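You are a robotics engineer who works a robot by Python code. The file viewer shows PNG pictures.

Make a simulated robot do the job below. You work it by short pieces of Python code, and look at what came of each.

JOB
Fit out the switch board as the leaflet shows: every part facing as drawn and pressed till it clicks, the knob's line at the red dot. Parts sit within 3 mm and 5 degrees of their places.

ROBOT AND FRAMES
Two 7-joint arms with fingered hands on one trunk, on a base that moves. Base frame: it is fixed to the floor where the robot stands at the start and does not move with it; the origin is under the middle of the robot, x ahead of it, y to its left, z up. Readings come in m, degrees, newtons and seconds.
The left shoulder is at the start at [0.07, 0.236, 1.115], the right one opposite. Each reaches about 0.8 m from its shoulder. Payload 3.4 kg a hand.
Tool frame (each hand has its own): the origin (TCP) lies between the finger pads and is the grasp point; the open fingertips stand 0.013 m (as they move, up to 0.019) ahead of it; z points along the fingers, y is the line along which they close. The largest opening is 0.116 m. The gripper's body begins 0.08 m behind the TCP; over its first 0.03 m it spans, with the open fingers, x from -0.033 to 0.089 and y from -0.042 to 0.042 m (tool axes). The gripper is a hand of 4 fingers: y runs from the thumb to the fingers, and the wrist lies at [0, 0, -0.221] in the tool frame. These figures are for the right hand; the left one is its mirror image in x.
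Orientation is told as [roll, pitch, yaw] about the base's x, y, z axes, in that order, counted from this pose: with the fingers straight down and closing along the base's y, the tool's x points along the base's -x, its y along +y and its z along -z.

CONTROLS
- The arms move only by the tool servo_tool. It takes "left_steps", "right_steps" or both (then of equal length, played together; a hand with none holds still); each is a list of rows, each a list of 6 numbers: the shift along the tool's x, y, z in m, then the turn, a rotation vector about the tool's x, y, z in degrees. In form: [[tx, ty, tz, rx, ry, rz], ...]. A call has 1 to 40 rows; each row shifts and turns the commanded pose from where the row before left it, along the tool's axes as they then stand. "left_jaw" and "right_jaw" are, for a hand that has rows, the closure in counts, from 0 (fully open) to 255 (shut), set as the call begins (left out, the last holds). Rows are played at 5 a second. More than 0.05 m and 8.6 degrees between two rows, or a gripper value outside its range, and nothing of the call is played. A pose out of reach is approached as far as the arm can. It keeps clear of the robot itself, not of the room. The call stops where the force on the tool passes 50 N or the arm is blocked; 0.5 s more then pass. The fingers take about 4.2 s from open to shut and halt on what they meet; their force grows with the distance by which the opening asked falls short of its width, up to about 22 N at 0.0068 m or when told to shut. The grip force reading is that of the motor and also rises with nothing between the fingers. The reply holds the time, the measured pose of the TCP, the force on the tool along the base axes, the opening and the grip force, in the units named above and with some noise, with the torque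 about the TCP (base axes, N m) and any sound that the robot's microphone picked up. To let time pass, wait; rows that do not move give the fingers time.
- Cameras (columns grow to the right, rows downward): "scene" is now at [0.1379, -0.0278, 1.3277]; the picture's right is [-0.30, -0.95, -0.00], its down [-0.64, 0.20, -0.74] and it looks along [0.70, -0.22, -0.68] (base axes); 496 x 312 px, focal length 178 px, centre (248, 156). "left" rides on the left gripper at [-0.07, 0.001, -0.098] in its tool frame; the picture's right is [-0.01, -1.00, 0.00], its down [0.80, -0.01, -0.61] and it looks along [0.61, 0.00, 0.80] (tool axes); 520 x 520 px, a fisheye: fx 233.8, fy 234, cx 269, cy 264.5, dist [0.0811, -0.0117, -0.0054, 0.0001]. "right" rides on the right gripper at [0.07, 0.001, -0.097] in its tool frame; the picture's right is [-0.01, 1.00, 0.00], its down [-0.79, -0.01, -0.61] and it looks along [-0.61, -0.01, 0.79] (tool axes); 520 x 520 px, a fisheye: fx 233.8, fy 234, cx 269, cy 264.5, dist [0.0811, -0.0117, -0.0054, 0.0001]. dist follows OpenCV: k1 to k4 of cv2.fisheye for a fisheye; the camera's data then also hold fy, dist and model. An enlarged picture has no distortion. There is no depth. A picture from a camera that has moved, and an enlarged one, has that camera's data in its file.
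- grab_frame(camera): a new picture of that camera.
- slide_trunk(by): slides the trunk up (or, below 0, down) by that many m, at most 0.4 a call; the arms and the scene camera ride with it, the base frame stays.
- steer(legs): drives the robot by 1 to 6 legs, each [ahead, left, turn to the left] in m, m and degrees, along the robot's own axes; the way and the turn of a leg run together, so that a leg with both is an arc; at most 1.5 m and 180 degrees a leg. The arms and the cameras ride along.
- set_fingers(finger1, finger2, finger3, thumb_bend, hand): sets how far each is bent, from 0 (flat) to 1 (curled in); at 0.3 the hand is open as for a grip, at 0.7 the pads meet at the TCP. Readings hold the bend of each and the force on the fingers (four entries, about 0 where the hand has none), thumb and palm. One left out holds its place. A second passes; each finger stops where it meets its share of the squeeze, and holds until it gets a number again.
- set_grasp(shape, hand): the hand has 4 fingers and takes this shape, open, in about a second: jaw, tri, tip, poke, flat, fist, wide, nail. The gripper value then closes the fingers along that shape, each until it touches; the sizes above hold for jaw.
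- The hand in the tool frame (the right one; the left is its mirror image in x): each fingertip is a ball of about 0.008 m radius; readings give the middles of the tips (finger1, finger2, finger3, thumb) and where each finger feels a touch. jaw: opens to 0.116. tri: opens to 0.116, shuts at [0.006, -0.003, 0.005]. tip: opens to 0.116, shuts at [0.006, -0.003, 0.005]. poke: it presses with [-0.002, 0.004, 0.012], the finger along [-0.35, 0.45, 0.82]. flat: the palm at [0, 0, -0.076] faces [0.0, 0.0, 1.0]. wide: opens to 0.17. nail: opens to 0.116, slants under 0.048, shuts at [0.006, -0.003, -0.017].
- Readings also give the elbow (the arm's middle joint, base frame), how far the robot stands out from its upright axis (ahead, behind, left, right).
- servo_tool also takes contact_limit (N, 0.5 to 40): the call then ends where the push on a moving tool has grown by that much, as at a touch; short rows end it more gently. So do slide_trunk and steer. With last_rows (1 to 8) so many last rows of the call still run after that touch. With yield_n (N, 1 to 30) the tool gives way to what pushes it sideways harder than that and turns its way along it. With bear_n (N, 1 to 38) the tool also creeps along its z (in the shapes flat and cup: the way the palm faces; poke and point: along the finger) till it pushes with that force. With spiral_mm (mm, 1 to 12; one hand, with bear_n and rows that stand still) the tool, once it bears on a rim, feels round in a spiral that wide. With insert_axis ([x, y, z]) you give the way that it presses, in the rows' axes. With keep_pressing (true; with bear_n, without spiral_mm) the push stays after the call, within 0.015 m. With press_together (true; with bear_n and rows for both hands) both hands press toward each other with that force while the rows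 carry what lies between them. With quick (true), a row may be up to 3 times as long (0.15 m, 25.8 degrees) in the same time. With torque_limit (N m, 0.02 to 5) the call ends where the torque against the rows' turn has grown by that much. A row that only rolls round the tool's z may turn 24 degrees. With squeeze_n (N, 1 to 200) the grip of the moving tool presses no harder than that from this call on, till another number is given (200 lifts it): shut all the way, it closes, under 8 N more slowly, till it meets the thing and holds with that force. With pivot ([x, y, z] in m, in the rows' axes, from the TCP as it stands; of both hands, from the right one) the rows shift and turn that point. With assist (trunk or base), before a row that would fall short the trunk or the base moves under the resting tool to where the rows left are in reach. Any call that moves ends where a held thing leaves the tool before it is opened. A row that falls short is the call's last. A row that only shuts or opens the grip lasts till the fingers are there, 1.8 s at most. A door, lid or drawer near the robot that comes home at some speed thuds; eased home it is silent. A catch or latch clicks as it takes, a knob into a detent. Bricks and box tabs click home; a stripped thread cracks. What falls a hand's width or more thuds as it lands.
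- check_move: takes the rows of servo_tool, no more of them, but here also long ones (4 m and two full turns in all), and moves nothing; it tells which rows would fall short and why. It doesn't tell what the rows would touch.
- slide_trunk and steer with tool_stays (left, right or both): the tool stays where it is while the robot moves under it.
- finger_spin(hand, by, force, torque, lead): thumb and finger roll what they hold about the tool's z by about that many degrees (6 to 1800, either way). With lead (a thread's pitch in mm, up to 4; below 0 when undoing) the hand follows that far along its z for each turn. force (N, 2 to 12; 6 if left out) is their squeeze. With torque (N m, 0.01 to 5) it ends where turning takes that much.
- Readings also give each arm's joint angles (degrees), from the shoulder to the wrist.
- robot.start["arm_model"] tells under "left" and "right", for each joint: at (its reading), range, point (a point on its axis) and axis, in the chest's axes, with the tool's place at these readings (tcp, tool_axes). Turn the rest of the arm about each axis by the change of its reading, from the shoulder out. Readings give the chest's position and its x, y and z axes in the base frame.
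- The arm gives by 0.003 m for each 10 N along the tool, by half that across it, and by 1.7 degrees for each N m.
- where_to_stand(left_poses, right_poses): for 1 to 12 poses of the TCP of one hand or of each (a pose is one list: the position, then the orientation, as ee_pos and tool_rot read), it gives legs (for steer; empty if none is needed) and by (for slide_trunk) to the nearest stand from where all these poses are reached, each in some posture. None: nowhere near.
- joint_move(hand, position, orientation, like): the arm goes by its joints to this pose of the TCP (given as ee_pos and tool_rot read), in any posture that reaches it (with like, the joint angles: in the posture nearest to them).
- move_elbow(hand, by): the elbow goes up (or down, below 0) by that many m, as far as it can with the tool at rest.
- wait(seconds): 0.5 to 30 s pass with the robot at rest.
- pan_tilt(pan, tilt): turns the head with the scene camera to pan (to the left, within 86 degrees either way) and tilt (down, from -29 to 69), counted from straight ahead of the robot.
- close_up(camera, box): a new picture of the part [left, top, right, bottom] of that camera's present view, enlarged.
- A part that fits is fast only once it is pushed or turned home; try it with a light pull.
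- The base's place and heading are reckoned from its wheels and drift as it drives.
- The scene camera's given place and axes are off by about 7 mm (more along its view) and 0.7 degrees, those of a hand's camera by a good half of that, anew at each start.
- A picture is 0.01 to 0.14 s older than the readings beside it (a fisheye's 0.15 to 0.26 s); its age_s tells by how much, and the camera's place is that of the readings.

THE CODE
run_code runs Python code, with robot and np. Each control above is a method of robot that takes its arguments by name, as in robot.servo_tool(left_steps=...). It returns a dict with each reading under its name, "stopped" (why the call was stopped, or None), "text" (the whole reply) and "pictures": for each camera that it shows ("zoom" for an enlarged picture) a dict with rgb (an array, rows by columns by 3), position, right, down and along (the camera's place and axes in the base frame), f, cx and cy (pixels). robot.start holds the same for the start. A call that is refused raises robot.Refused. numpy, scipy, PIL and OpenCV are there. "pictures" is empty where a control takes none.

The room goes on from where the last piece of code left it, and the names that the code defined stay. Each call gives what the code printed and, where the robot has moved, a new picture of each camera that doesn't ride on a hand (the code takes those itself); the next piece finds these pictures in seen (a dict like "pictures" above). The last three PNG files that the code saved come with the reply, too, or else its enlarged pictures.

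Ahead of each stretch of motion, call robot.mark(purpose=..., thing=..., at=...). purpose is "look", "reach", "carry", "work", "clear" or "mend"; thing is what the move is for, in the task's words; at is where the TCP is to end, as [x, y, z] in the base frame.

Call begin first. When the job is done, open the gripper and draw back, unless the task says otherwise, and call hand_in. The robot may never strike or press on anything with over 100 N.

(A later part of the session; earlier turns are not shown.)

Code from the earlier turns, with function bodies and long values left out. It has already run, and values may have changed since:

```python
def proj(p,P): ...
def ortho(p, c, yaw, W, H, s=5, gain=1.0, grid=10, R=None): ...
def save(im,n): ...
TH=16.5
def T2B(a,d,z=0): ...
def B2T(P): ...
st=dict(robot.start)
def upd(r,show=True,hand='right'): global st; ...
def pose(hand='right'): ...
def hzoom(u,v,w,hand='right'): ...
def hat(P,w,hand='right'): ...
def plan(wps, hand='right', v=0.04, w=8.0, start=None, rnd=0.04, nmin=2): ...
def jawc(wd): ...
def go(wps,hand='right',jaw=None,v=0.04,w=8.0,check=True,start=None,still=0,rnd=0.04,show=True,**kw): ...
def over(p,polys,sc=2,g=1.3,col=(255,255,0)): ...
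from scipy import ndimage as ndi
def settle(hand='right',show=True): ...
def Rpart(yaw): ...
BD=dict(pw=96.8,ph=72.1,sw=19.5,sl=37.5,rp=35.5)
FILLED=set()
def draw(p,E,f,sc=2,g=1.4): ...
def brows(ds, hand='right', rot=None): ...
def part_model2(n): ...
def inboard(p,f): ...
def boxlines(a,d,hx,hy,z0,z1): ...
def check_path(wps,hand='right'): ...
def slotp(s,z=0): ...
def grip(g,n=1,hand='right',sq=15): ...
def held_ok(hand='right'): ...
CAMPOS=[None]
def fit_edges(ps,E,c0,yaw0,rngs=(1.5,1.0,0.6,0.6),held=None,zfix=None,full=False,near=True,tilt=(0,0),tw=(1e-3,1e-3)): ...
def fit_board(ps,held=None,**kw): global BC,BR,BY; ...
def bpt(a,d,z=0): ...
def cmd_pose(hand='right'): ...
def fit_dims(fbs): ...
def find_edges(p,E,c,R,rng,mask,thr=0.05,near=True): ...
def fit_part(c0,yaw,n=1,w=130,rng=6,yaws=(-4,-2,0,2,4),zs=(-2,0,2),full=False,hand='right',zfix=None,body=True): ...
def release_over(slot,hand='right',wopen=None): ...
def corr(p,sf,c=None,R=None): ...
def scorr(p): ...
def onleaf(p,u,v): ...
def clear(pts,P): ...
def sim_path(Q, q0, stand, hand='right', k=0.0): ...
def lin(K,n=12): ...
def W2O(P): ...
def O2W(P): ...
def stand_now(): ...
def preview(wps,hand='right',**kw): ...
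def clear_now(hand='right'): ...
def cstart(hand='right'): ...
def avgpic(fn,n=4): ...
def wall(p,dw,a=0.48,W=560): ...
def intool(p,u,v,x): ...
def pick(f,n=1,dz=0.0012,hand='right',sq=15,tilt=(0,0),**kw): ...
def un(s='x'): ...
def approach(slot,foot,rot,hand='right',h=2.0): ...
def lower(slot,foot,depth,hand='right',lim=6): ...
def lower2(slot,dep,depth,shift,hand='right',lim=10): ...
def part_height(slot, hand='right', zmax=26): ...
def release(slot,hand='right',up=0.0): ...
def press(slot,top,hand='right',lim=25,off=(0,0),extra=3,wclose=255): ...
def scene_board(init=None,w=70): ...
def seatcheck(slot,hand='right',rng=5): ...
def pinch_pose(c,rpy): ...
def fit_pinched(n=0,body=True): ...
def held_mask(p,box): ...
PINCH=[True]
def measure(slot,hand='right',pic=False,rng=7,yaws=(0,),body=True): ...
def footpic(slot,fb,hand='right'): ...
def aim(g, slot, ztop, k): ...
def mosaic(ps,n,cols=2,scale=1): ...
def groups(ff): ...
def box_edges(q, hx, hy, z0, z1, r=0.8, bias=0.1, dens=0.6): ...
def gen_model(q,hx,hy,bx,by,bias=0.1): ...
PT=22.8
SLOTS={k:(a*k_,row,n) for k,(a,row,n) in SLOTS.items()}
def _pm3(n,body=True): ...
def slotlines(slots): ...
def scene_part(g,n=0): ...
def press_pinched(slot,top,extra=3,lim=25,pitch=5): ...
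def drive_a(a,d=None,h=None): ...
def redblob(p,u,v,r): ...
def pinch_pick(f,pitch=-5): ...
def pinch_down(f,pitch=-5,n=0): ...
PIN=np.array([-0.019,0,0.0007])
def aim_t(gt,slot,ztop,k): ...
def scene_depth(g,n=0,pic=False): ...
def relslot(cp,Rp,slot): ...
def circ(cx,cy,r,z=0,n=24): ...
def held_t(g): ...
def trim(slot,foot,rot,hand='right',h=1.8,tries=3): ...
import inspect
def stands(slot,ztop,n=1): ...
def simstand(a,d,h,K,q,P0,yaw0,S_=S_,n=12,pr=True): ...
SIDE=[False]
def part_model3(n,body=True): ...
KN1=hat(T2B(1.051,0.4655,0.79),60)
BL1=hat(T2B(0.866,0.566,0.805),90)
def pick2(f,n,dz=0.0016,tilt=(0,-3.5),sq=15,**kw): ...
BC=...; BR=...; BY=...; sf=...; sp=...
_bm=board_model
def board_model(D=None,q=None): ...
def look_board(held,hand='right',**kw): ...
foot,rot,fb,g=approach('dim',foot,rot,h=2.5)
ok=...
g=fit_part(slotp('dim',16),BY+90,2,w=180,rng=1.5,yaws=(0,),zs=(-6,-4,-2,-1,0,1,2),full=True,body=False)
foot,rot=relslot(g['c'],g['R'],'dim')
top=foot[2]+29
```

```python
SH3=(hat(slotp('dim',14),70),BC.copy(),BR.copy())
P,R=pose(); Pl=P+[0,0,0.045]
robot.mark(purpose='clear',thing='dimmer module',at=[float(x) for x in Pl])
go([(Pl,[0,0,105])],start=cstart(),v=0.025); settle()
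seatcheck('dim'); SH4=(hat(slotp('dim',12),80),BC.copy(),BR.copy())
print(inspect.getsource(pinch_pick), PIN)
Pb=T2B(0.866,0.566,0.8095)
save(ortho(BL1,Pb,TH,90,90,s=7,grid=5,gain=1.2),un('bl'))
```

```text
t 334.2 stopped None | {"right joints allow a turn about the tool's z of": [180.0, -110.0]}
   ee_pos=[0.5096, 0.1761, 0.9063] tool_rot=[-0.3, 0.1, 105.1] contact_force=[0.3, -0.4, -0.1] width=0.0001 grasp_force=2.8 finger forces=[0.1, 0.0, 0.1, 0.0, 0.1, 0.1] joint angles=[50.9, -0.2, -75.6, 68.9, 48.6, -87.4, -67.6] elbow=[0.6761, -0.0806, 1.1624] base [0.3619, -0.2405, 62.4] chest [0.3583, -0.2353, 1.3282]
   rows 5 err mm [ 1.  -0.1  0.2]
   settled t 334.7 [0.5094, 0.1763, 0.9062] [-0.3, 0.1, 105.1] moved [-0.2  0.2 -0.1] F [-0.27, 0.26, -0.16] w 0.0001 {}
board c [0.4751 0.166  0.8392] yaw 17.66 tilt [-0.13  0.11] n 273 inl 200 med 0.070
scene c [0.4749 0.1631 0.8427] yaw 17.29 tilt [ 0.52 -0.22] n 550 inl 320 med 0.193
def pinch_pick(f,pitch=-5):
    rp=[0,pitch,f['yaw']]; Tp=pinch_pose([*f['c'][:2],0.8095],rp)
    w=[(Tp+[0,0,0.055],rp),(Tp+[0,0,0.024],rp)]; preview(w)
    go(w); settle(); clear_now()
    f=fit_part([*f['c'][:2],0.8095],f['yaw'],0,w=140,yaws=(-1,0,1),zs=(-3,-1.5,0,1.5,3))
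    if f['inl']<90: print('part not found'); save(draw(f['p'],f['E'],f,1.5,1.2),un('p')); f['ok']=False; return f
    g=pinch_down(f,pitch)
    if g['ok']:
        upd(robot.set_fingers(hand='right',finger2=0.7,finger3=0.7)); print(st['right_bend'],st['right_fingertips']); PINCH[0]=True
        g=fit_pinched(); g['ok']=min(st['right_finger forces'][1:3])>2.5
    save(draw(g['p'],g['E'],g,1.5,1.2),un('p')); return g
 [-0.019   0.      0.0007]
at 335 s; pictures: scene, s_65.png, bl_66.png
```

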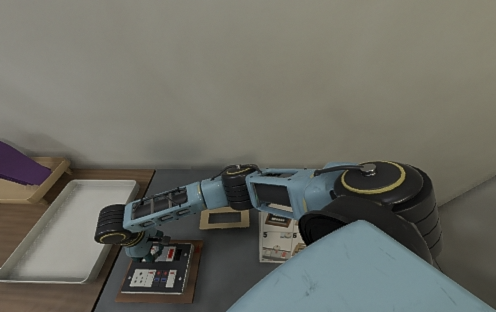

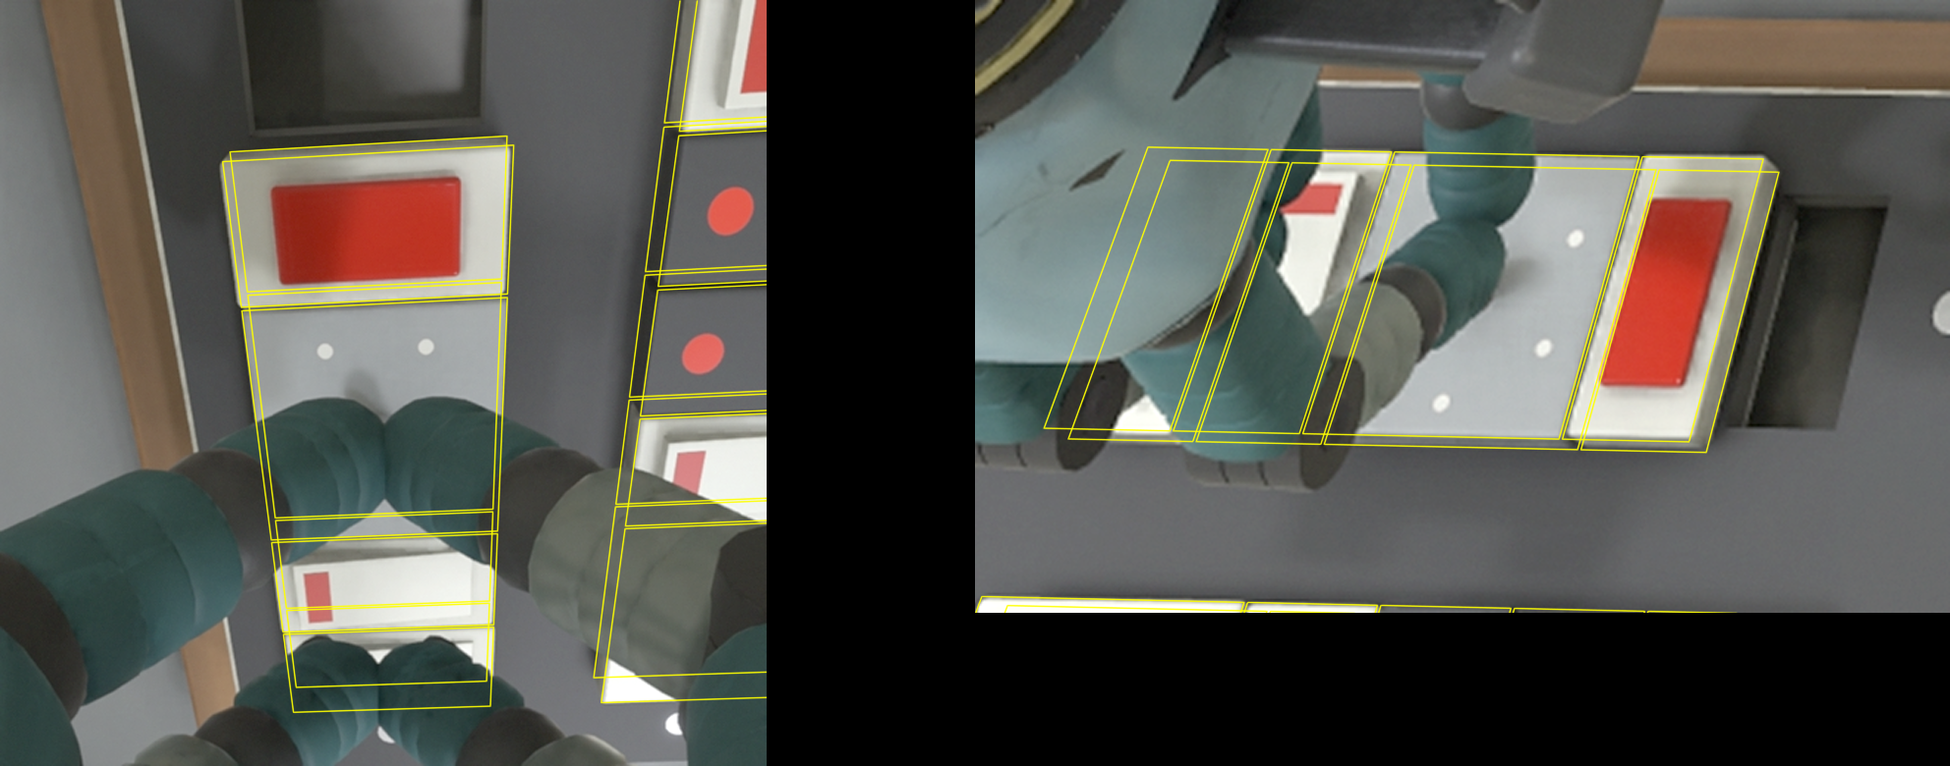

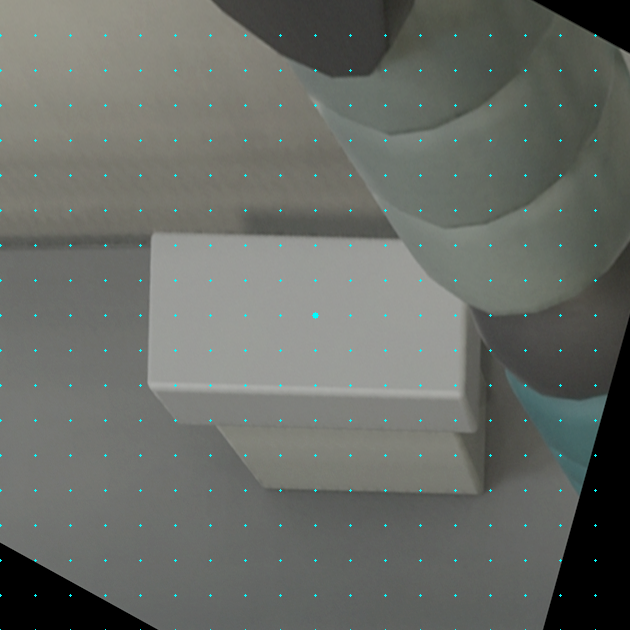

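```python
SIDE[0]=False
Pb=T2B(0.865,0.566,0.8095); rp=[0,-5,14.6]; Tp=pinch_pose(Pb,rp)
robot.mark(purpose='reach',thing='blank module',at=[float(x) for x in Tp])
P,R=pose()
w=[(T2B(0.42,0.48,0.95),[0,-3,55]),(T2B(0.80,0.495,0.92),rp),(Tp+[0,0,0.04]+Rpart(TH)@[0,-0.008,0],rp)]
preview(w,rnd=0.1)
go(w,start=cstart(),rnd=0.1,jaw=jawc(0.060)); settle(); clear_now()
f=fit_part(Pb,14.6,0,w=140,yaws=(-2,-1,0,1,2),zs=(-3,-1.5,0,1.5,3)); print(B2T(f['c']))
save(draw(f['p'],f['E'],f,1.5,1.2),un('p'))
```

```text
preview q [ 20.  91. -87.  65. 136. -30. -94.] elbow [0.8267 0.3328 1.3071] min clear [0.048 0.038 0.048 0.085] err 0.0 rows 24
t 341.1 stopped None | {"right joints allow a turn about the tool's z of": [260.0, -80.0]}
   ee_pos=[1.0543, -0.3788, 0.8482] tool_rot=[0.2, -4.9, 14.6] contact_force=[0.4, -0.2, -0.3] width=0.0606 grasp_force=0.0 finger forces=[0.0, 0.0, 0.0, 0.0, 0.0, 0.0] joint angles=[23.4, 91.9, -89.7, 66.5, 135.2, -29.2, -92.5] elbow=[0.85, -0.4068, 1.3087] base [0.3619, -0.2405, 62.4] chest [0.361, -0.2393, 1.3276]
   rows 24 err mm [-0.  -0.1 -0.3]
   settled t 341.6 [1.0543, -0.3786, 0.848] [0.2, -4.9, 14.6] moved [ 0.   0.2 -0.2] F [-0.19, 0.06, -0.15] w 0.0606 {}
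   elbow [0.833  0.3332 1.3103] clear [0.202 0.192 0.119 0.119] tcp [0.8643 0.539  0.848 ]
part c [ 1.0802 -0.372   0.8085] yaw 14.76 tilt [0. 0.] n 118 inl 116 med 0.078
   in tool [-23.25  -0.29  41.61]
[0.8653 0.5657 0.8085]
at 342 s; pictures: scene, p_67.png
```

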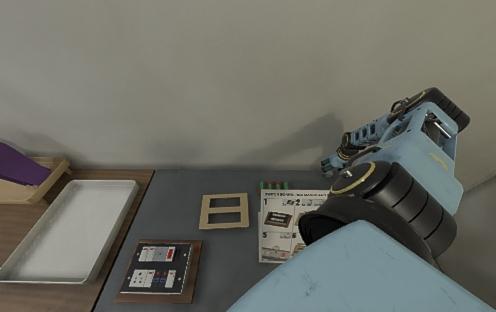

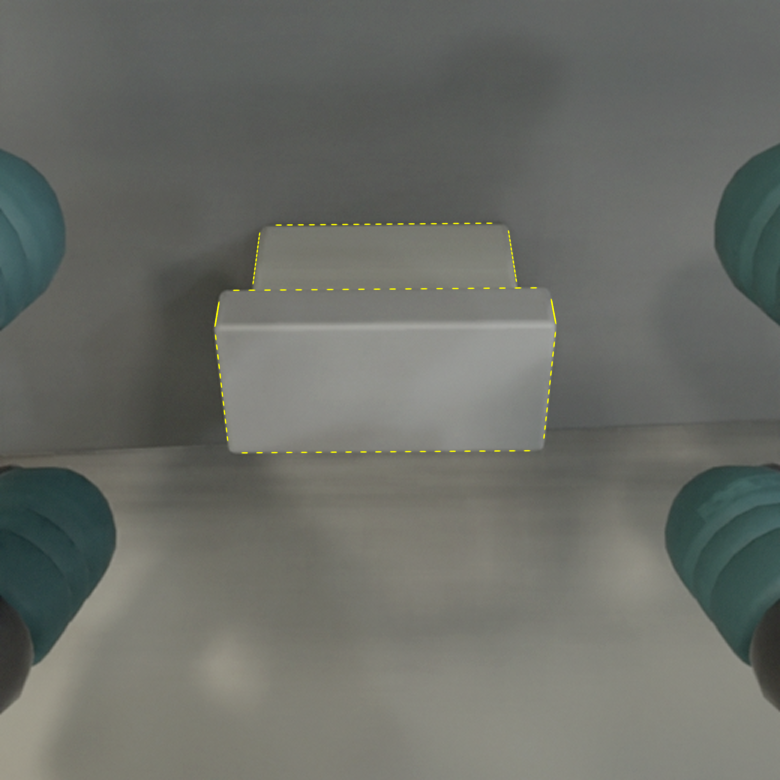

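```python
f['c'][2]=0.809
g=pinch_down(f,-5)
if g['ok']:
    upd(robot.set_fingers(hand='right',finger2=0.7,finger3=0.7)); print(st['right_bend'],st['right_fingertips']); PINCH[0]=True
    g=fit_pinched(); g['ok']=min(st['right_finger forces'][1:3])>2.5
save(draw(g['p'],g['E'],g,1.5,1.2),un('p')); print(g['ok'])
```

```text
t 343.0 stopped None | {"right joints allow a turn about the tool's z of": [280.0, -70.0]}
   ee_pos=[1.0619, -0.3777, 0.8087] tool_rot=[-0.1, -5.1, 14.6] contact_force=[0.1, 0.2, -0.6] width=0.0546 grasp_force=0.0 finger forces=[0.1, 0.1, 0.1, 0.0, 0.0, 0.1] joint angles=[21.2, 82.2, -89.6, 54.3, 141.0, -29.7, -98.4] elbow=[0.8496, -0.3879, 1.268] base [0.3619, -0.2405, 62.4] chest [0.361, -0.2392, 1.3276]
   rows 5 err mm [ 0.1 -0.9  0.7]
   settled t 343.5 [1.0619, -0.3776, 0.8087] [-0.1, -5.2, 14.7] moved [0.  0.1 0. ] F [0.33, 0.15, -0.07] w 0.0546 {}
part c [ 1.0815 -0.3722  0.8092] yaw 14.71 tilt [0. 0.] n 126 inl 124 med 0.064
   in tool [-20.29   0.27   1.3 ]
t 344.4 stopped None | {'left_mean force': [-0.28, 0.18, -0.16], 'right_mean force': [0.02, 0.06, 0.31], 'right_touch': [None, [-0.0188, 0.023, 0.0077], [-0.0193, -0.0217, 0.0083], None]}
   ee_pos=[1.0618, -0.3766, 0.8104] tool_rot=[-0.1, -5.3, 14.6] contact_force=[0.3, -0.3, 1.0] width=0.0562 grasp_force=4.6 finger forces=[0.0, 4.4, 4.4, 0.0, 0.0, 0.0] joint angles=[21.2, 82.4, -89.7, 54.6, 140.9, -29.5, -98.3] elbow=[0.8496, -0.389, 1.2672] base [0.3619, -0.2405, 62.4] chest [0.3606, -0.2391, 1.3276]
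[0.51, 0.55, 0.55, 0.51] [[0.0189, 0.0359, 0.005], [-0.0199, 0.0285, 0.0083], [-0.0179, -0.0287, 0.0084], [0.0192, -0.0351, 0.0045]]
part c [ 1.0816 -0.3714  0.8103] yaw 14.83 tilt [-0.05  0.4 ] n 93 inl 90 med 0.059
   in tool [-20.4    0.04   1.96]
True
at 344 s; pictures: scene, p_68.png
```

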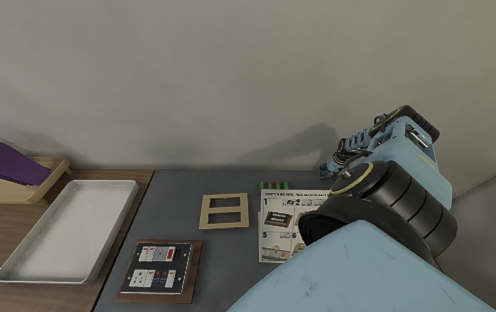

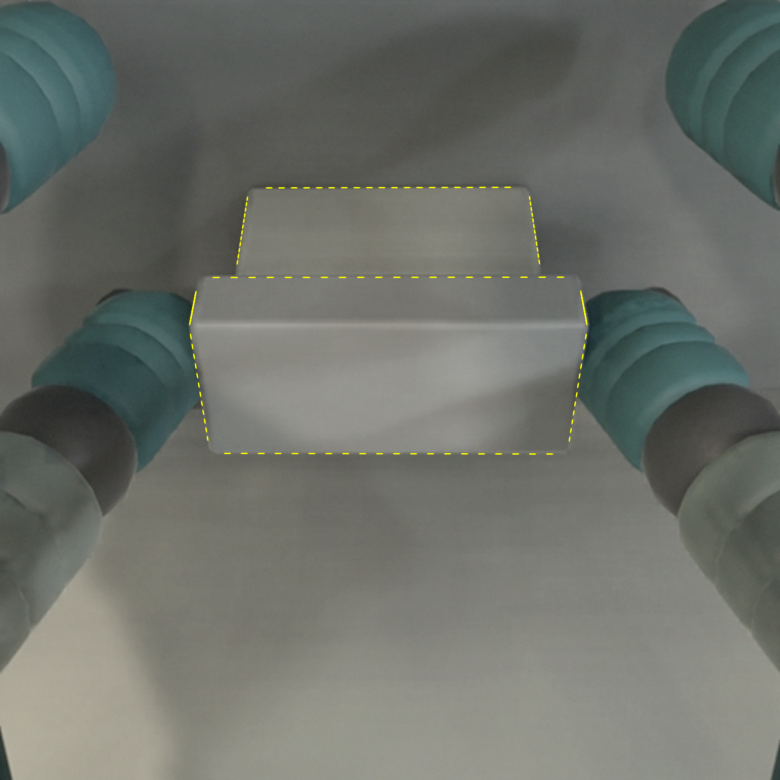

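```python
robot.mark(purpose='carry',thing='blank module',at=[float(x) for x in slotp('f6',20)+BR@[0.019,0,0]])
gt=held_t(g); T,e=aim_t(gt,'f6',47,90); print(T,e)
P,R=pose()
w=[(P+[0,0,0.06]+Rpart(TH)@[0,-0.006,0],[0,-5.2,14.6]),(T2B(0.80,0.495,0.92),[0,-5.2,15]),(T2B(0.42,0.48,0.95),[0,-5.2,62]),(T+[0,0,0.04],e),(T,e)]
preview(w,rnd=0.1,v=0.035)
go(w,start=cstart(),rnd=0.1,v=0.035); settle(); clear_now()
foot,rot,fb,g=measure('f6',pic=True,yaws=(-0.5,0,0.5))
```

```text
[0.5321 0.1027 0.8861] [ -0.5056  -5.3475 107.4644]
   preview q [ 42.  17. -77.  94.  41. -85. -63.] elbow [0.5528 0.2969 1.1313] min clear [0.026 0.016 0.026 0.086] err 0.0 rows 28
t 351.0 stopped None | {'right_touch': [None, [-0.0192, 0.0234, 0.0082], [-0.0192, -0.0221, 0.0086], None], "right joints allow a turn about the tool's z of": [200.0, -130.0]}
   ee_pos=[0.5295, 0.1019, 0.8846] tool_rot=[-0.6, -5.3, 107.7] contact_force=[0.0, -0.3, -0.1] width=0.056 grasp_force=4.8 finger forces=[0.0, 4.9, 4.8, 0.0, 0.0, 0.0] joint angles=[41.6, 17.2, -77.4, 94.7, 41.1, -84.7, -62.5] elbow=[0.7337, -0.1463, 1.1301] base [0.3619, -0.2405, 62.4] chest [0.3593, -0.237, 1.3269]
   rows 28 err mm [-2.6 -0.8 -1.5]
   settled t 351.5 [0.5295, 0.1017, 0.8847] [-0.5, -5.4, 107.5] moved [ 0.  -0.2  0.1] F [-0.3, -0.18, -0.06] w 0.056 {}
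   elbow [0.5508 0.296  1.1303] clear [0.025 0.015 0.025 0.22 ] tcp [0.2547 0.1723 0.8847]
board c [0.474  0.1654 0.8396] yaw 17.64 tilt [-0.25  0.06] n 175 inl 141 med 0.074
part c [0.5234 0.121  0.8839] yaw 107.61 tilt [ 0.12 -0.33] n 67 inl 61 med 0.026
   in tool [-20.1    0.08   2.7 ]
   part top [ 0.24 -1.64 44.48] foot [ 0.2  -1.35 15.48] rot [ 0.58  0.06 -0.03]
at 352 s; pictures: scene, m_69.png
```

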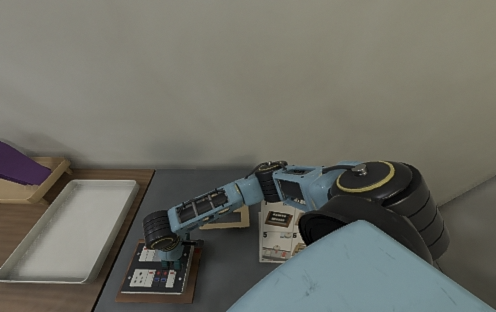

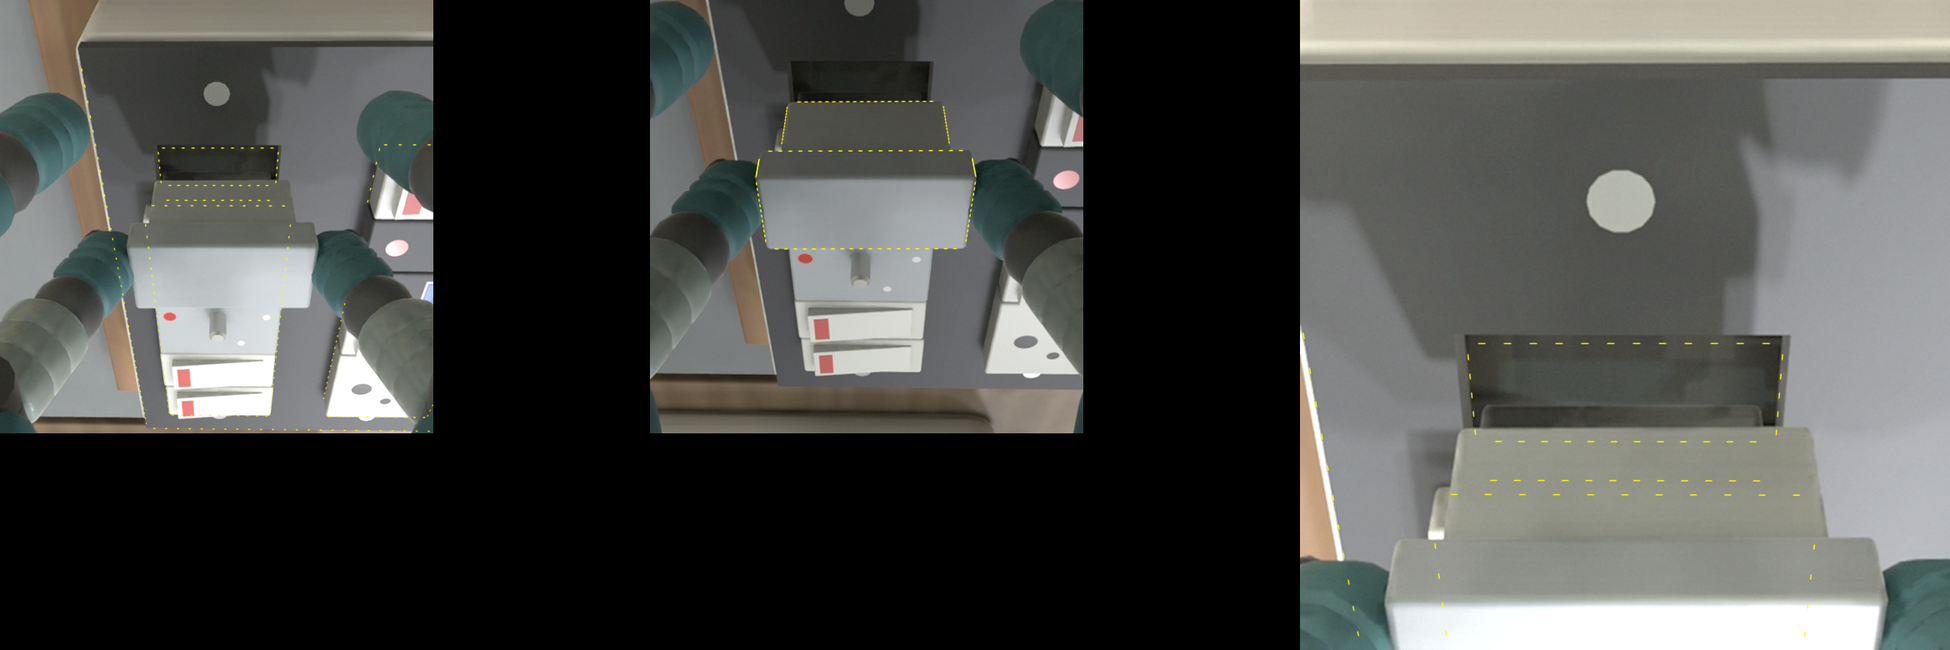

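```python
upd(robot.move_elbow(hand='right',by=0.035)); settle(); clear_now()
foot,rot,fb,g=measure('f6')
foot,rot,fb,g=approach('f6',foot,rot,h=2.5); clear_now()
mosaic([draw(g['p'],g['E'],g,1.2,1.2),footpic('f6',fb)],un('m'))
```

```text
t 352.5 stopped None | {'right_touch': [None, [-0.0192, 0.0234, 0.0073], [-0.0189, -0.0217, 0.0079], None]}
   ee_pos=[0.5294, 0.1017, 0.8848] tool_rot=[-0.6, -5.4, 107.5] contact_force=[-0.3, -0.4, 0.3] width=0.056 grasp_force=4.8 finger forces=[0.0, 5.0, 5.0, 0.0, 0.0, 0.0] joint angles=[52.6, 18.4, -89.6, 94.8, 49.8, -77.9, -55.5] elbow=[0.7532, -0.124, 1.163] base [0.3619, -0.2405, 62.4] chest [0.3593, -0.2369, 1.3271]
   settled t 353.1 [0.5296, 0.1019, 0.8848] [-0.6, -5.3, 107.5] moved [0.2 0.2 0. ] F [-0.52, -0.15, -0.23] w 0.056 {}
   elbow [0.5326 0.3204 1.165 ] clear [0.056 0.046 0.054 0.22 ] tcp [0.2545 0.1724 0.8848]
board c [0.4745 0.1641 0.8391] yaw 17.65 tilt [-0.22  0.11] n 186 inl 151 med 0.087
part c [0.5233 0.1212 0.8839] yaw 107.02 tilt [ 0.1 -1. ] n 69 inl 63 med 0.037
   in tool [-20.17   0.25   2.81]
   part top [-1.39 -1.67 44.95] foot [-1.38 -1.05 15.96] rot [ 1.23 -0.01 -0.63]
   settled t 355.2 [0.5336, 0.1026, 0.8723] [-0.1, -5.3, 108.0] moved [0.6 1.5 0.2] F [-0.38, 0.04, 0.22] w 0.056 {}
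board c [0.4759 0.1626 0.8397] yaw 17.70 tilt [-0.4   0.19] n 137 inl 108 med 0.032
part c [0.5272 0.1219 0.8713] yaw 108.12 tilt [0.16 0.1 ] n 71 inl 68 med 0.058
   in tool [-20.13   0.11   2.88]
   part top [-2.76  1.3  32.08] foot [-2.74  1.45  3.08] rot [ 0.3  -0.04  0.42]
   elbow [0.5368 0.3197 1.1614] clear [0.052 0.042 0.049 0.218] tcp [0.255  0.1764 0.8723]
at 355 s; pictures: scene, m_70.png
```

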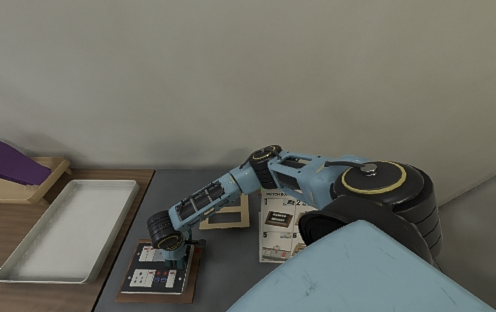

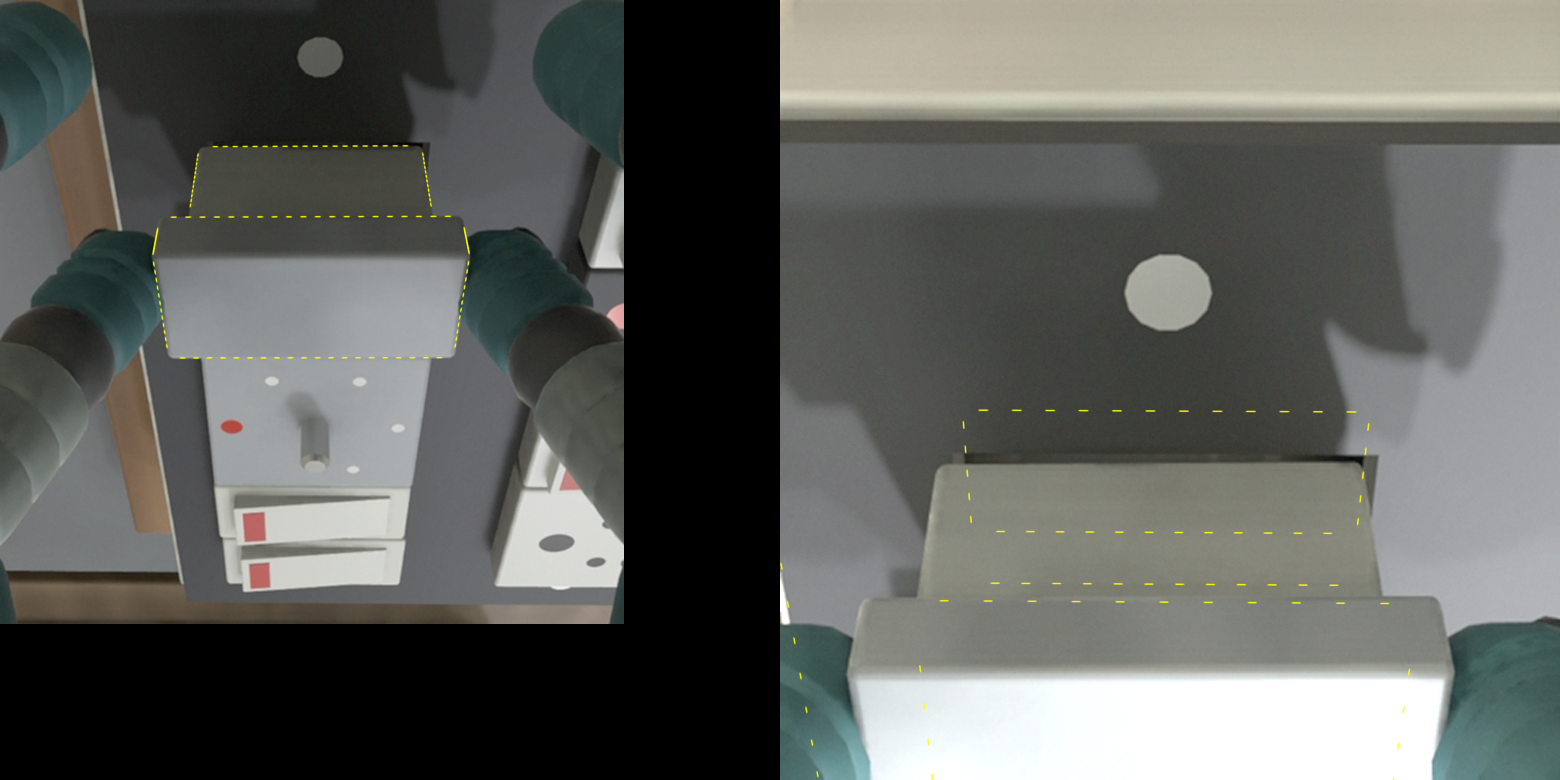

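```python
# dots from the head camera's fit
for p in sp:
    A=inboard(p,sf)
    for a in(-83,83):
        for d in(-35,35):
            X=sf['c']+sf['R']@np.array([a,d,0])/1000; u,v=proj(p,X)[0]
            if 20<u<476 and 20<v<292:
                im=ortho(p,X,0,16,16,s=8,grid=0,R=sf['R']).mean(2); m=im>(im.min()+im.max())/2; cy,cx=ndi.center_of_mass(m); print(a,d,round(a+(cx+.5)/8-8,2),round(d+8-(cy+.5)/8,2),round(np.sqrt(m.sum()/np.pi)/8,2))
print(BD)
```

```text
-83 -35 -82.83 -34.98 3.6
83 -35 83.32 -35.01 3.61
-83 35 -83.06 35.16 3.61
83 35 83.21 35.09 3.6
{'pw': 96.00782608695653, 'ph': 71.07652173913044, 'sw': 19.568347826086956, 'sl': 37.719130434782606, 'rp': 35.0, 'T': 7.95}
at 355 s; pictures: none, as the robot has not moved
```

```python
_bm2=board_model
def board_model(D=None,q=None): return np.vstack([_bm2(D,q)]+[circ(a,d,3.52,0,20) for a in(-83,83) for d in(-35,35)])
BC=np.array([0.4748,0.1655,0.8395])
foot,rot,fb,g=measure('f6'); foot,rot,fb,g=measure('f6',pic=True)
```

```text
board c [0.4745 0.1668 0.8397] yaw 17.69 tilt [-0.31  0.1 ] n 177 inl 138 med 0.050
part c [0.5272 0.1219 0.8714] yaw 108.12 tilt [0.1  0.05] n 72 inl 63 med 0.050
   in tool [-20.12   0.13   2.81]
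   part top [ 1.75  1.38 32.  ] foot [1.75 1.51 3.  ] rot [0.26 0.   0.43]
board c [0.4745 0.1668 0.8397] yaw 17.69 tilt [-0.3  0.1] n 175 inl 134 med 0.051
part c [0.5272 0.1219 0.8713] yaw 107.95 tilt [ 0.11 -0.16] n 73 inl 66 med 0.068
   in tool [-20.14   0.19   2.85]
   part top [ 1.72  1.32 31.95] foot [1.71 1.55 2.95] rot [0.46 0.02 0.26]
at 355 s; pictures: m_71.png
```

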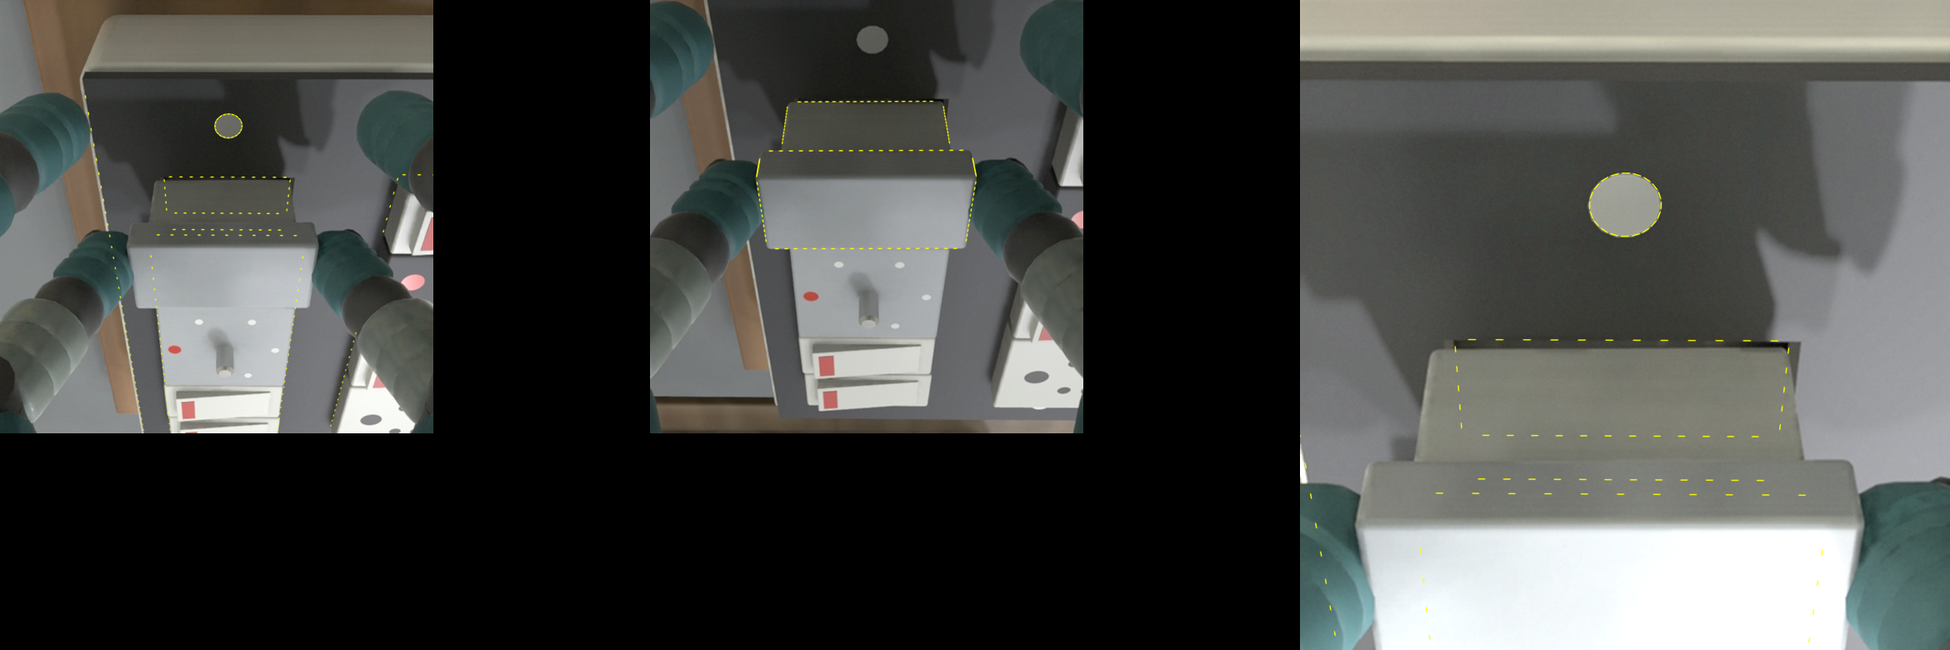

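```python
foot,rot,ok=trim('f6',foot,rot,tries=2); print(ok)
if ok:
    dep=lower('f6',foot,10,lim=5); print(BR.T@st['right_mean force']); g=fit_pinched(body=False); print(relslot(g['c'],g['R'],'f6')); clear_now()
```

```text
settled t 356.2 [0.5335, 0.102, 0.8715] [-0.1, -5.3, 108.0] moved [-0.2  0.  -0.2] F [0.08, -0.12, -0.28] w 0.056 {}
board c [0.4757 0.1655 0.84  ] yaw 17.69 tilt [-0.33  0.12] n 172 inl 139 med 0.068
part c [0.5271 0.1212 0.8705] yaw 108.07 tilt [0.22 0.02] n 77 inl 71 med 0.048
   in tool [-20.09   0.13   2.85]
   part top [ 0.75  0.33 30.87] foot [0.7  0.49 1.87] rot [0.31 0.1  0.38]
   settled t 357.2 [0.5306, 0.103, 0.8703] [0.4, -5.3, 107.4] moved [-0.3 -0.1  0. ] F [0.46, 0.16, -0.21] w 0.056 {}
board c [0.4742 0.1657 0.8395] yaw 17.65 tilt [-0.31  0.21] n 171 inl 135 med 0.061
part c [0.5244 0.1223 0.8693] yaw 107.42 tilt [0.22 0.56] n 75 inl 73 med 0.032
   in tool [-20.12   0.09   2.91]
   part top [-0.54 -0.49 30.16] foot [-0.55 -0.61  1.16] rot [-0.25  0.01 -0.23]
True
t 358.9 stopped None | {'right_touch': [None, [-0.0195, 0.0219, 0.008], [-0.019, -0.0235, 0.0085], None], "right joints allow a turn about the tool's z of": [270.0, -130.0]}
   ee_pos=[0.5306, 0.102, 0.8623] tool_rot=[0.4, -5.4, 107.4] contact_force=[0.9, 0.3, 3.1] width=0.056 grasp_force=5.1 finger forces=[0.0, 5.2, 5.3, 0.1, 0.0, 0.1] joint angles=[50.7, 18.0, -90.2, 90.9, 49.4, -74.4, -57.6] elbow=[0.7477, -0.1288, 1.158] base [0.3619, -0.2405, 62.4] chest [0.3592, -0.2375, 1.3272]
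   settled t 359.4 [0.5305, 0.1023, 0.8621] [0.4, -5.4, 107.4] moved [-0.1  0.3 -0.2] F [0.26, -0.08, 3.76] w 0.056 {}
board c [0.4739 0.1652 0.8401] yaw 17.63 tilt [-0.32  0.15] n 150 inl 113 med 0.067
   depth 7.77
[0.1451 0.2028 3.7616]
part c [0.5246 0.121  0.8626] yaw 106.96 tilt [0.08 0.07] n 34 inl 34 med 0.058
   in tool [-19.61   0.04   1.36]
   part top [ 0.41 -0.23 22.78] foot [ 0.45 -0.1  -6.22] rot [ 0.25 -0.07 -0.67]
(array([ 0.4476, -0.1014, -6.216 ]), array([ 0.2518, -0.0677, -0.6748]))
   elbow [0.5357 0.315  1.1575] clear [0.049 0.039 0.046 0.218] tcp [0.2544 0.1734 0.8621]
at 359 s; pictures: scene, l_72.png
```

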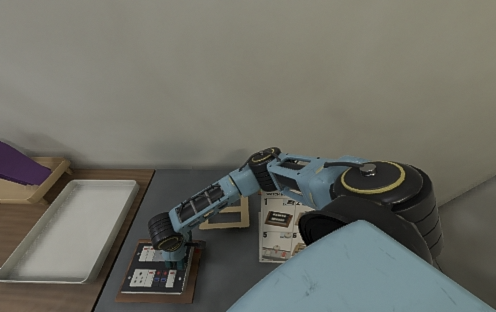

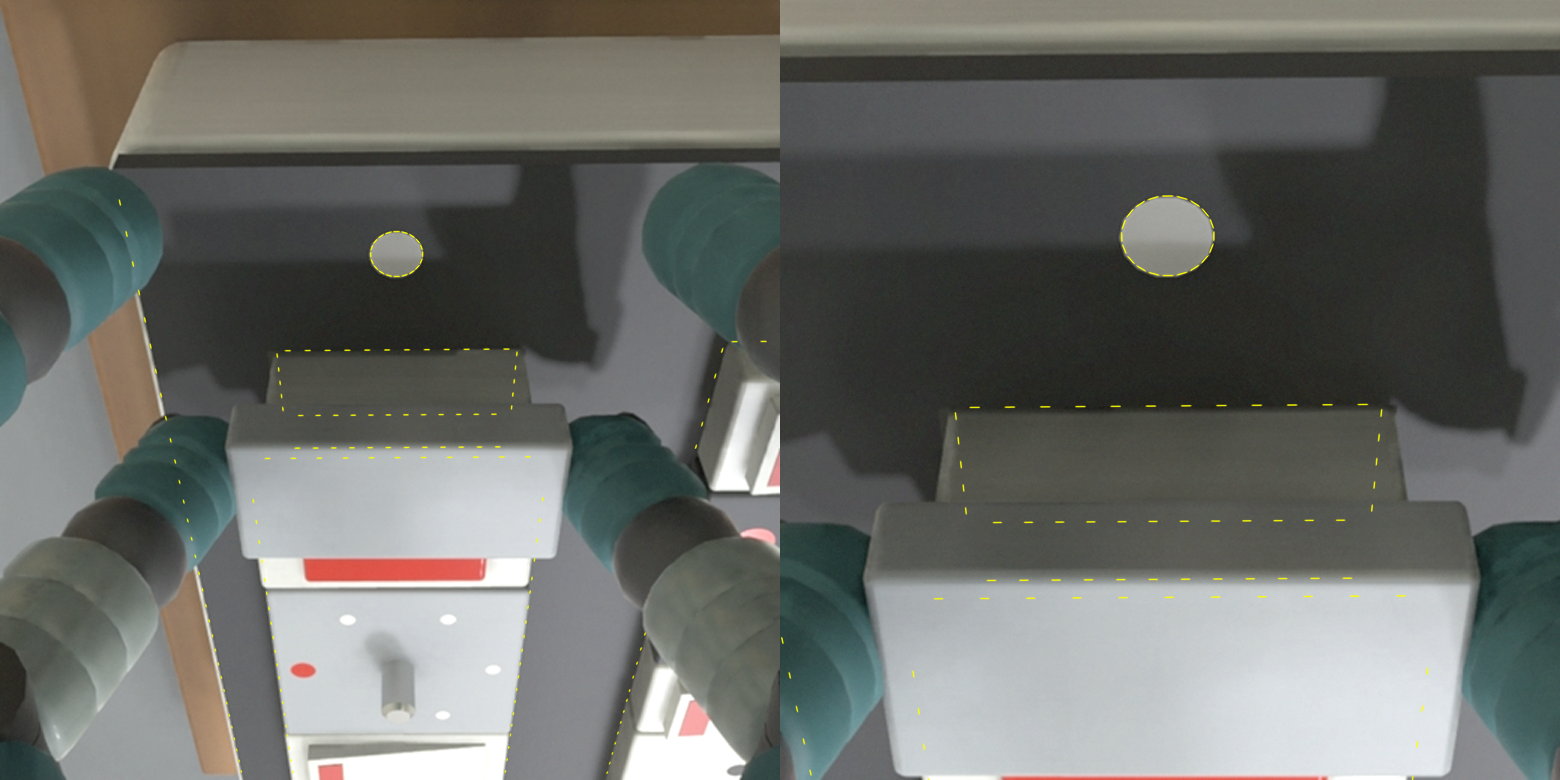

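```python
robot.mark(purpose='work',thing='blank module: press till it clicks',at=[float(x) for x in slotp('f6',22)+BR@[0.019,0,0]])
r=press_pinched('f6',22.8,extra=1,lim=24,pitch=-2); FILLED.add('f6'); clear_now(); seatcheck('f6')
```

```text
t 360.2 stopped None | {'left_mean force': [0.12, 0.04, -0.15], 'right_mean force': [0.29, 0.17, 2.26], "right joints allow a turn about the tool's z of": [270.0, -130.0]}
   ee_pos=[0.5318, 0.1034, 0.8598] tool_rot=[0.4, -5.3, 107.4] contact_force=[0.1, 1.2, -0.2] width=0.0599 grasp_force=0.0 finger forces=[0.0, 0.0, 0.0, 0.0, 0.0, 0.0] joint angles=[50.6, 17.9, -90.2, 90.6, 49.3, -74.3, -57.7] elbow=[0.7477, -0.1288, 1.158] base [0.3619, -0.2405, 62.4] chest [0.3594, -0.2367, 1.327]
board c [0.4747 0.1663 0.8396] yaw 17.77 tilt [-0.45  0.2 ] n 124 inl 95 med 0.043
   tips at [ 1.1354 -1.6953 26.8065]
t 367.0 stopped None | {'right_touch': [None, [-0.0153, 0.0046, 0.0099], [-0.0151, -0.0065, 0.0108], None], "right joints allow a turn about the tool's z of": [270.0, -120.0], 'heard': 'snap'}
   ee_pos=[0.5307, 0.1034, 0.8599] tool_rot=[0.0, -2.6, 107.3] contact_force=[1.1, 0.2, 18.7] width=0.0 grasp_force=3.2 finger forces=[0.0, 11.6, 11.9, 0.1, 0.0, 0.0] joint angles=[51.0, 15.3, -90.0, 87.2, 51.1, -76.5, -58.9] elbow=[0.7384, -0.1178, 1.1577] base [0.3619, -0.2405, 62.4] chest [0.3573, -0.2403, 1.3282]
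   settled t 367.5 [0.5306, 0.1035, 0.8597] [0.0, -2.6, 107.3] moved [-0.1  0.1 -0.2] F [0.98, -0.69, 19.22] w 0.0 {}
   elbow [0.527  0.3052 1.1581] clear [0.05  0.04  0.049 0.219] tcp [0.2533 0.1738 0.8597]
board c [0.4762 0.166  0.8397] yaw 17.53 tilt [-0.43  0.04] n 109 inl 87 med 0.067
scene c [0.4749 0.1628 0.8432] yaw 17.37 tilt [ 0.31 -0.3 ] n 522 inl 350 med 0.188
at 367 s; pictures: scene, s_73.png
```

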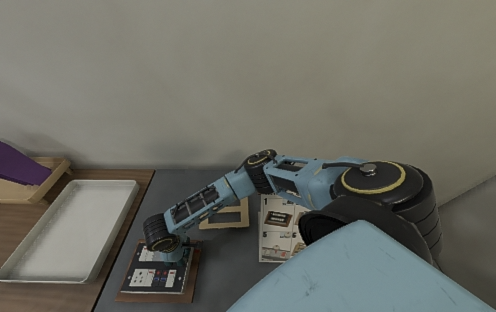

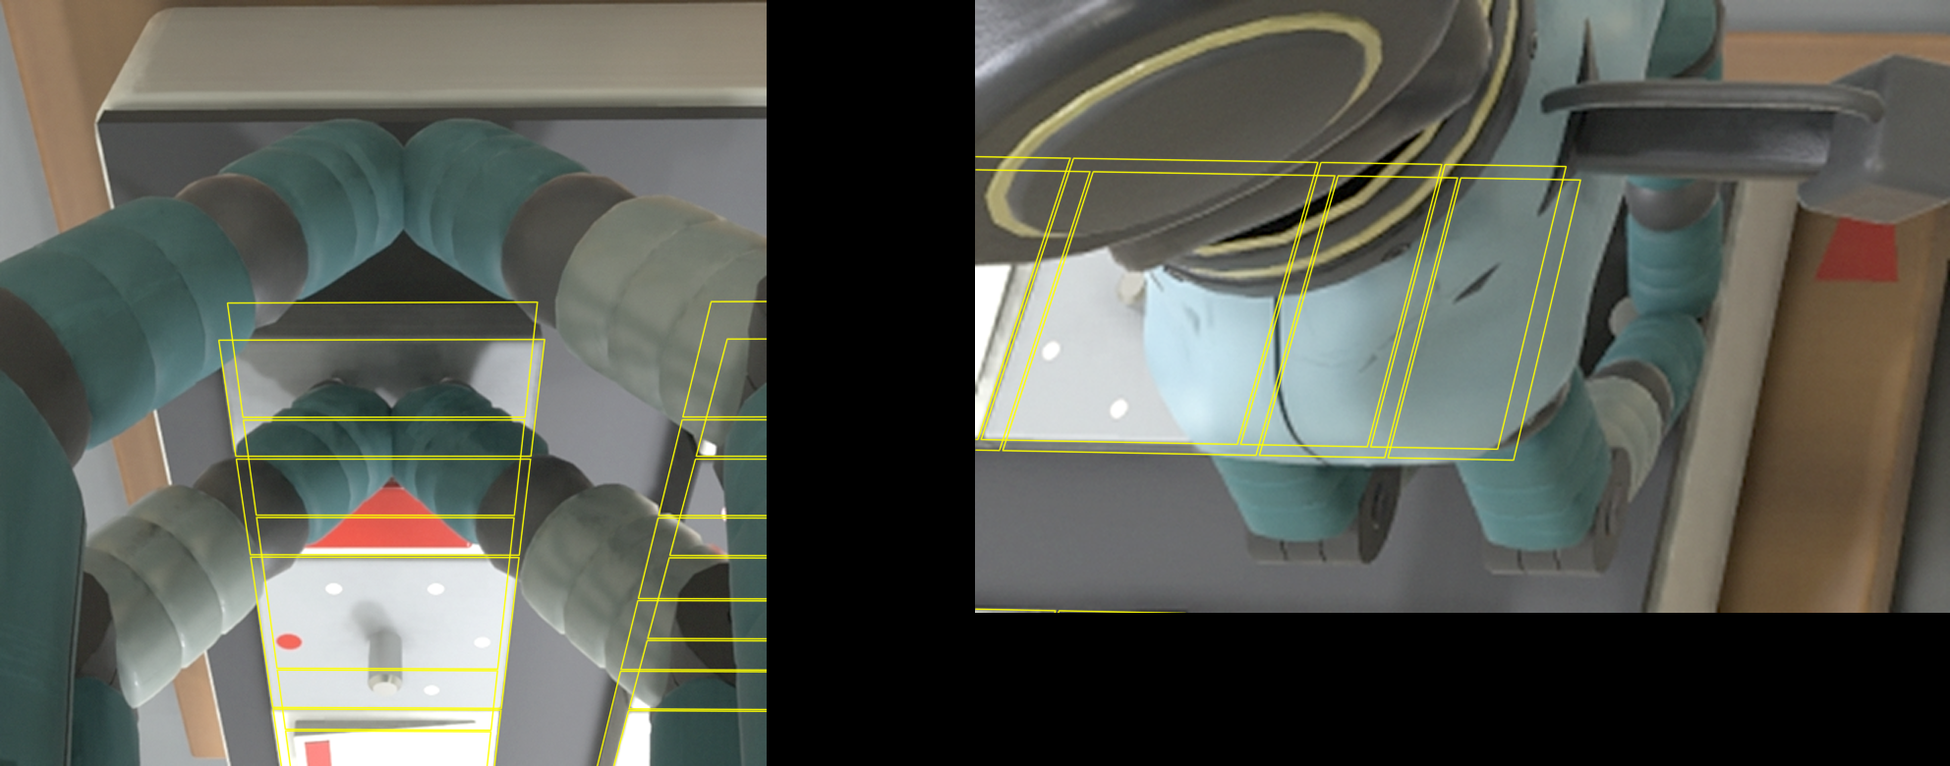

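```python
SH5=(hat(slotp('dim',14),60),BC.copy(),BR.copy())
P,R=pose()
robot.mark(purpose='clear',thing='blank module',at=[float(x) for x in P+[0,0,0.06]])
Pk=T2B(1.051,0.4655,0.7955)
w=[(P+[0,0,0.075],[0,0,100]),(T2B(0.42,0.48,0.95),[0,0,65]),(T2B(0.84,0.48,0.92),[0,0,45])]
preview(w,rnd=0.1)
rows,Q=plan(w,rnd=0.1); q1=sim_path(Q,st['right_joint angles'],stand_now())[-1][0]
simstand(0.645,-0.087,45.9,[(Pk+[0,0,0.07],[0,0,56.5]),(Pk,[0,0,56.5])],q1,Q[-1,:3],45,S_=stand_now())
robot.mark(purpose='reach',thing='knob',at=[float(x) for x in Pk])
go(w,start=cstart(),rnd=0.1); settle(); clear_now()
sp,sf=scene_board(); SF535=sf; L=slotlines(FILLED)
ims=[]
for p in sp: B=inboard(p,sf); ims.append(over(B,[proj(B,l) for l in L],1.6))
mosaic(ims,un('s'),2)
save(ortho(KN1,Pk,56.5,50,50,s=12,grid=5,gain=1.2),un('k'))
```

```text
preview q [  38.  110.  -95.   92.  114.  -37. -104.] elbow [0.8639 0.2895 1.3782] min clear [0.054 0.044 0.052 0.077] err 0.0 rows 23
(0.645, -0.087, 45.9) hand [0.9529 0.4822 0.92  ] 44.851658090300376
    [  52.  101. -125.   70.  146.  -32. -150.] [0.9731 0.3029 1.3328] 0.0 [0.225 0.215 0.115 0.074]
    [  -6.   82.  -77.   52.  164.  -31. -164.] [0.946  0.3211 1.2641] 0.0127 [0.155 0.145 0.071 0.081]
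t 373.5 stopped None | {"right joints allow a turn about the tool's z of": [300.0, -70.0]}
   ee_pos=[0.9921, -0.374, 0.9201] tool_rot=[-0.1, 0.3, 45.2] contact_force=[0.9, 0.6, -0.1] width=0.0 grasp_force=3.0 finger forces=[0.1, 0.1, 0.1, 0.0, 0.1, 0.0] joint angles=[40.1, 110.6, -97.3, 92.8, 112.7, -36.7, -103.2] elbow=[0.8152, -0.4516, 1.3796] base [0.3619, -0.2405, 62.4] chest [0.3604, -0.2384, 1.327]
   rows 23 err mm [ 1.3 -1.9  0.1]
   settled t 374.0 [0.9921, -0.374, 0.92] [-0.1, 0.3, 45.2] moved [ 0.   0.  -0.1] F [-0.13, 0.03, 0.13] w 0.0 {}
   elbow [0.8662 0.2882 1.3783] clear [0.264 0.261 0.133 0.078] tcp [0.8422 0.4807 0.92  ]
scene c [0.4749 0.1629 0.8428] yaw 17.47 tilt [ 0.1  -0.22] n 682 inl 419 med 0.194
at 374 s; pictures: scene, s_74.png, k_75.png
```

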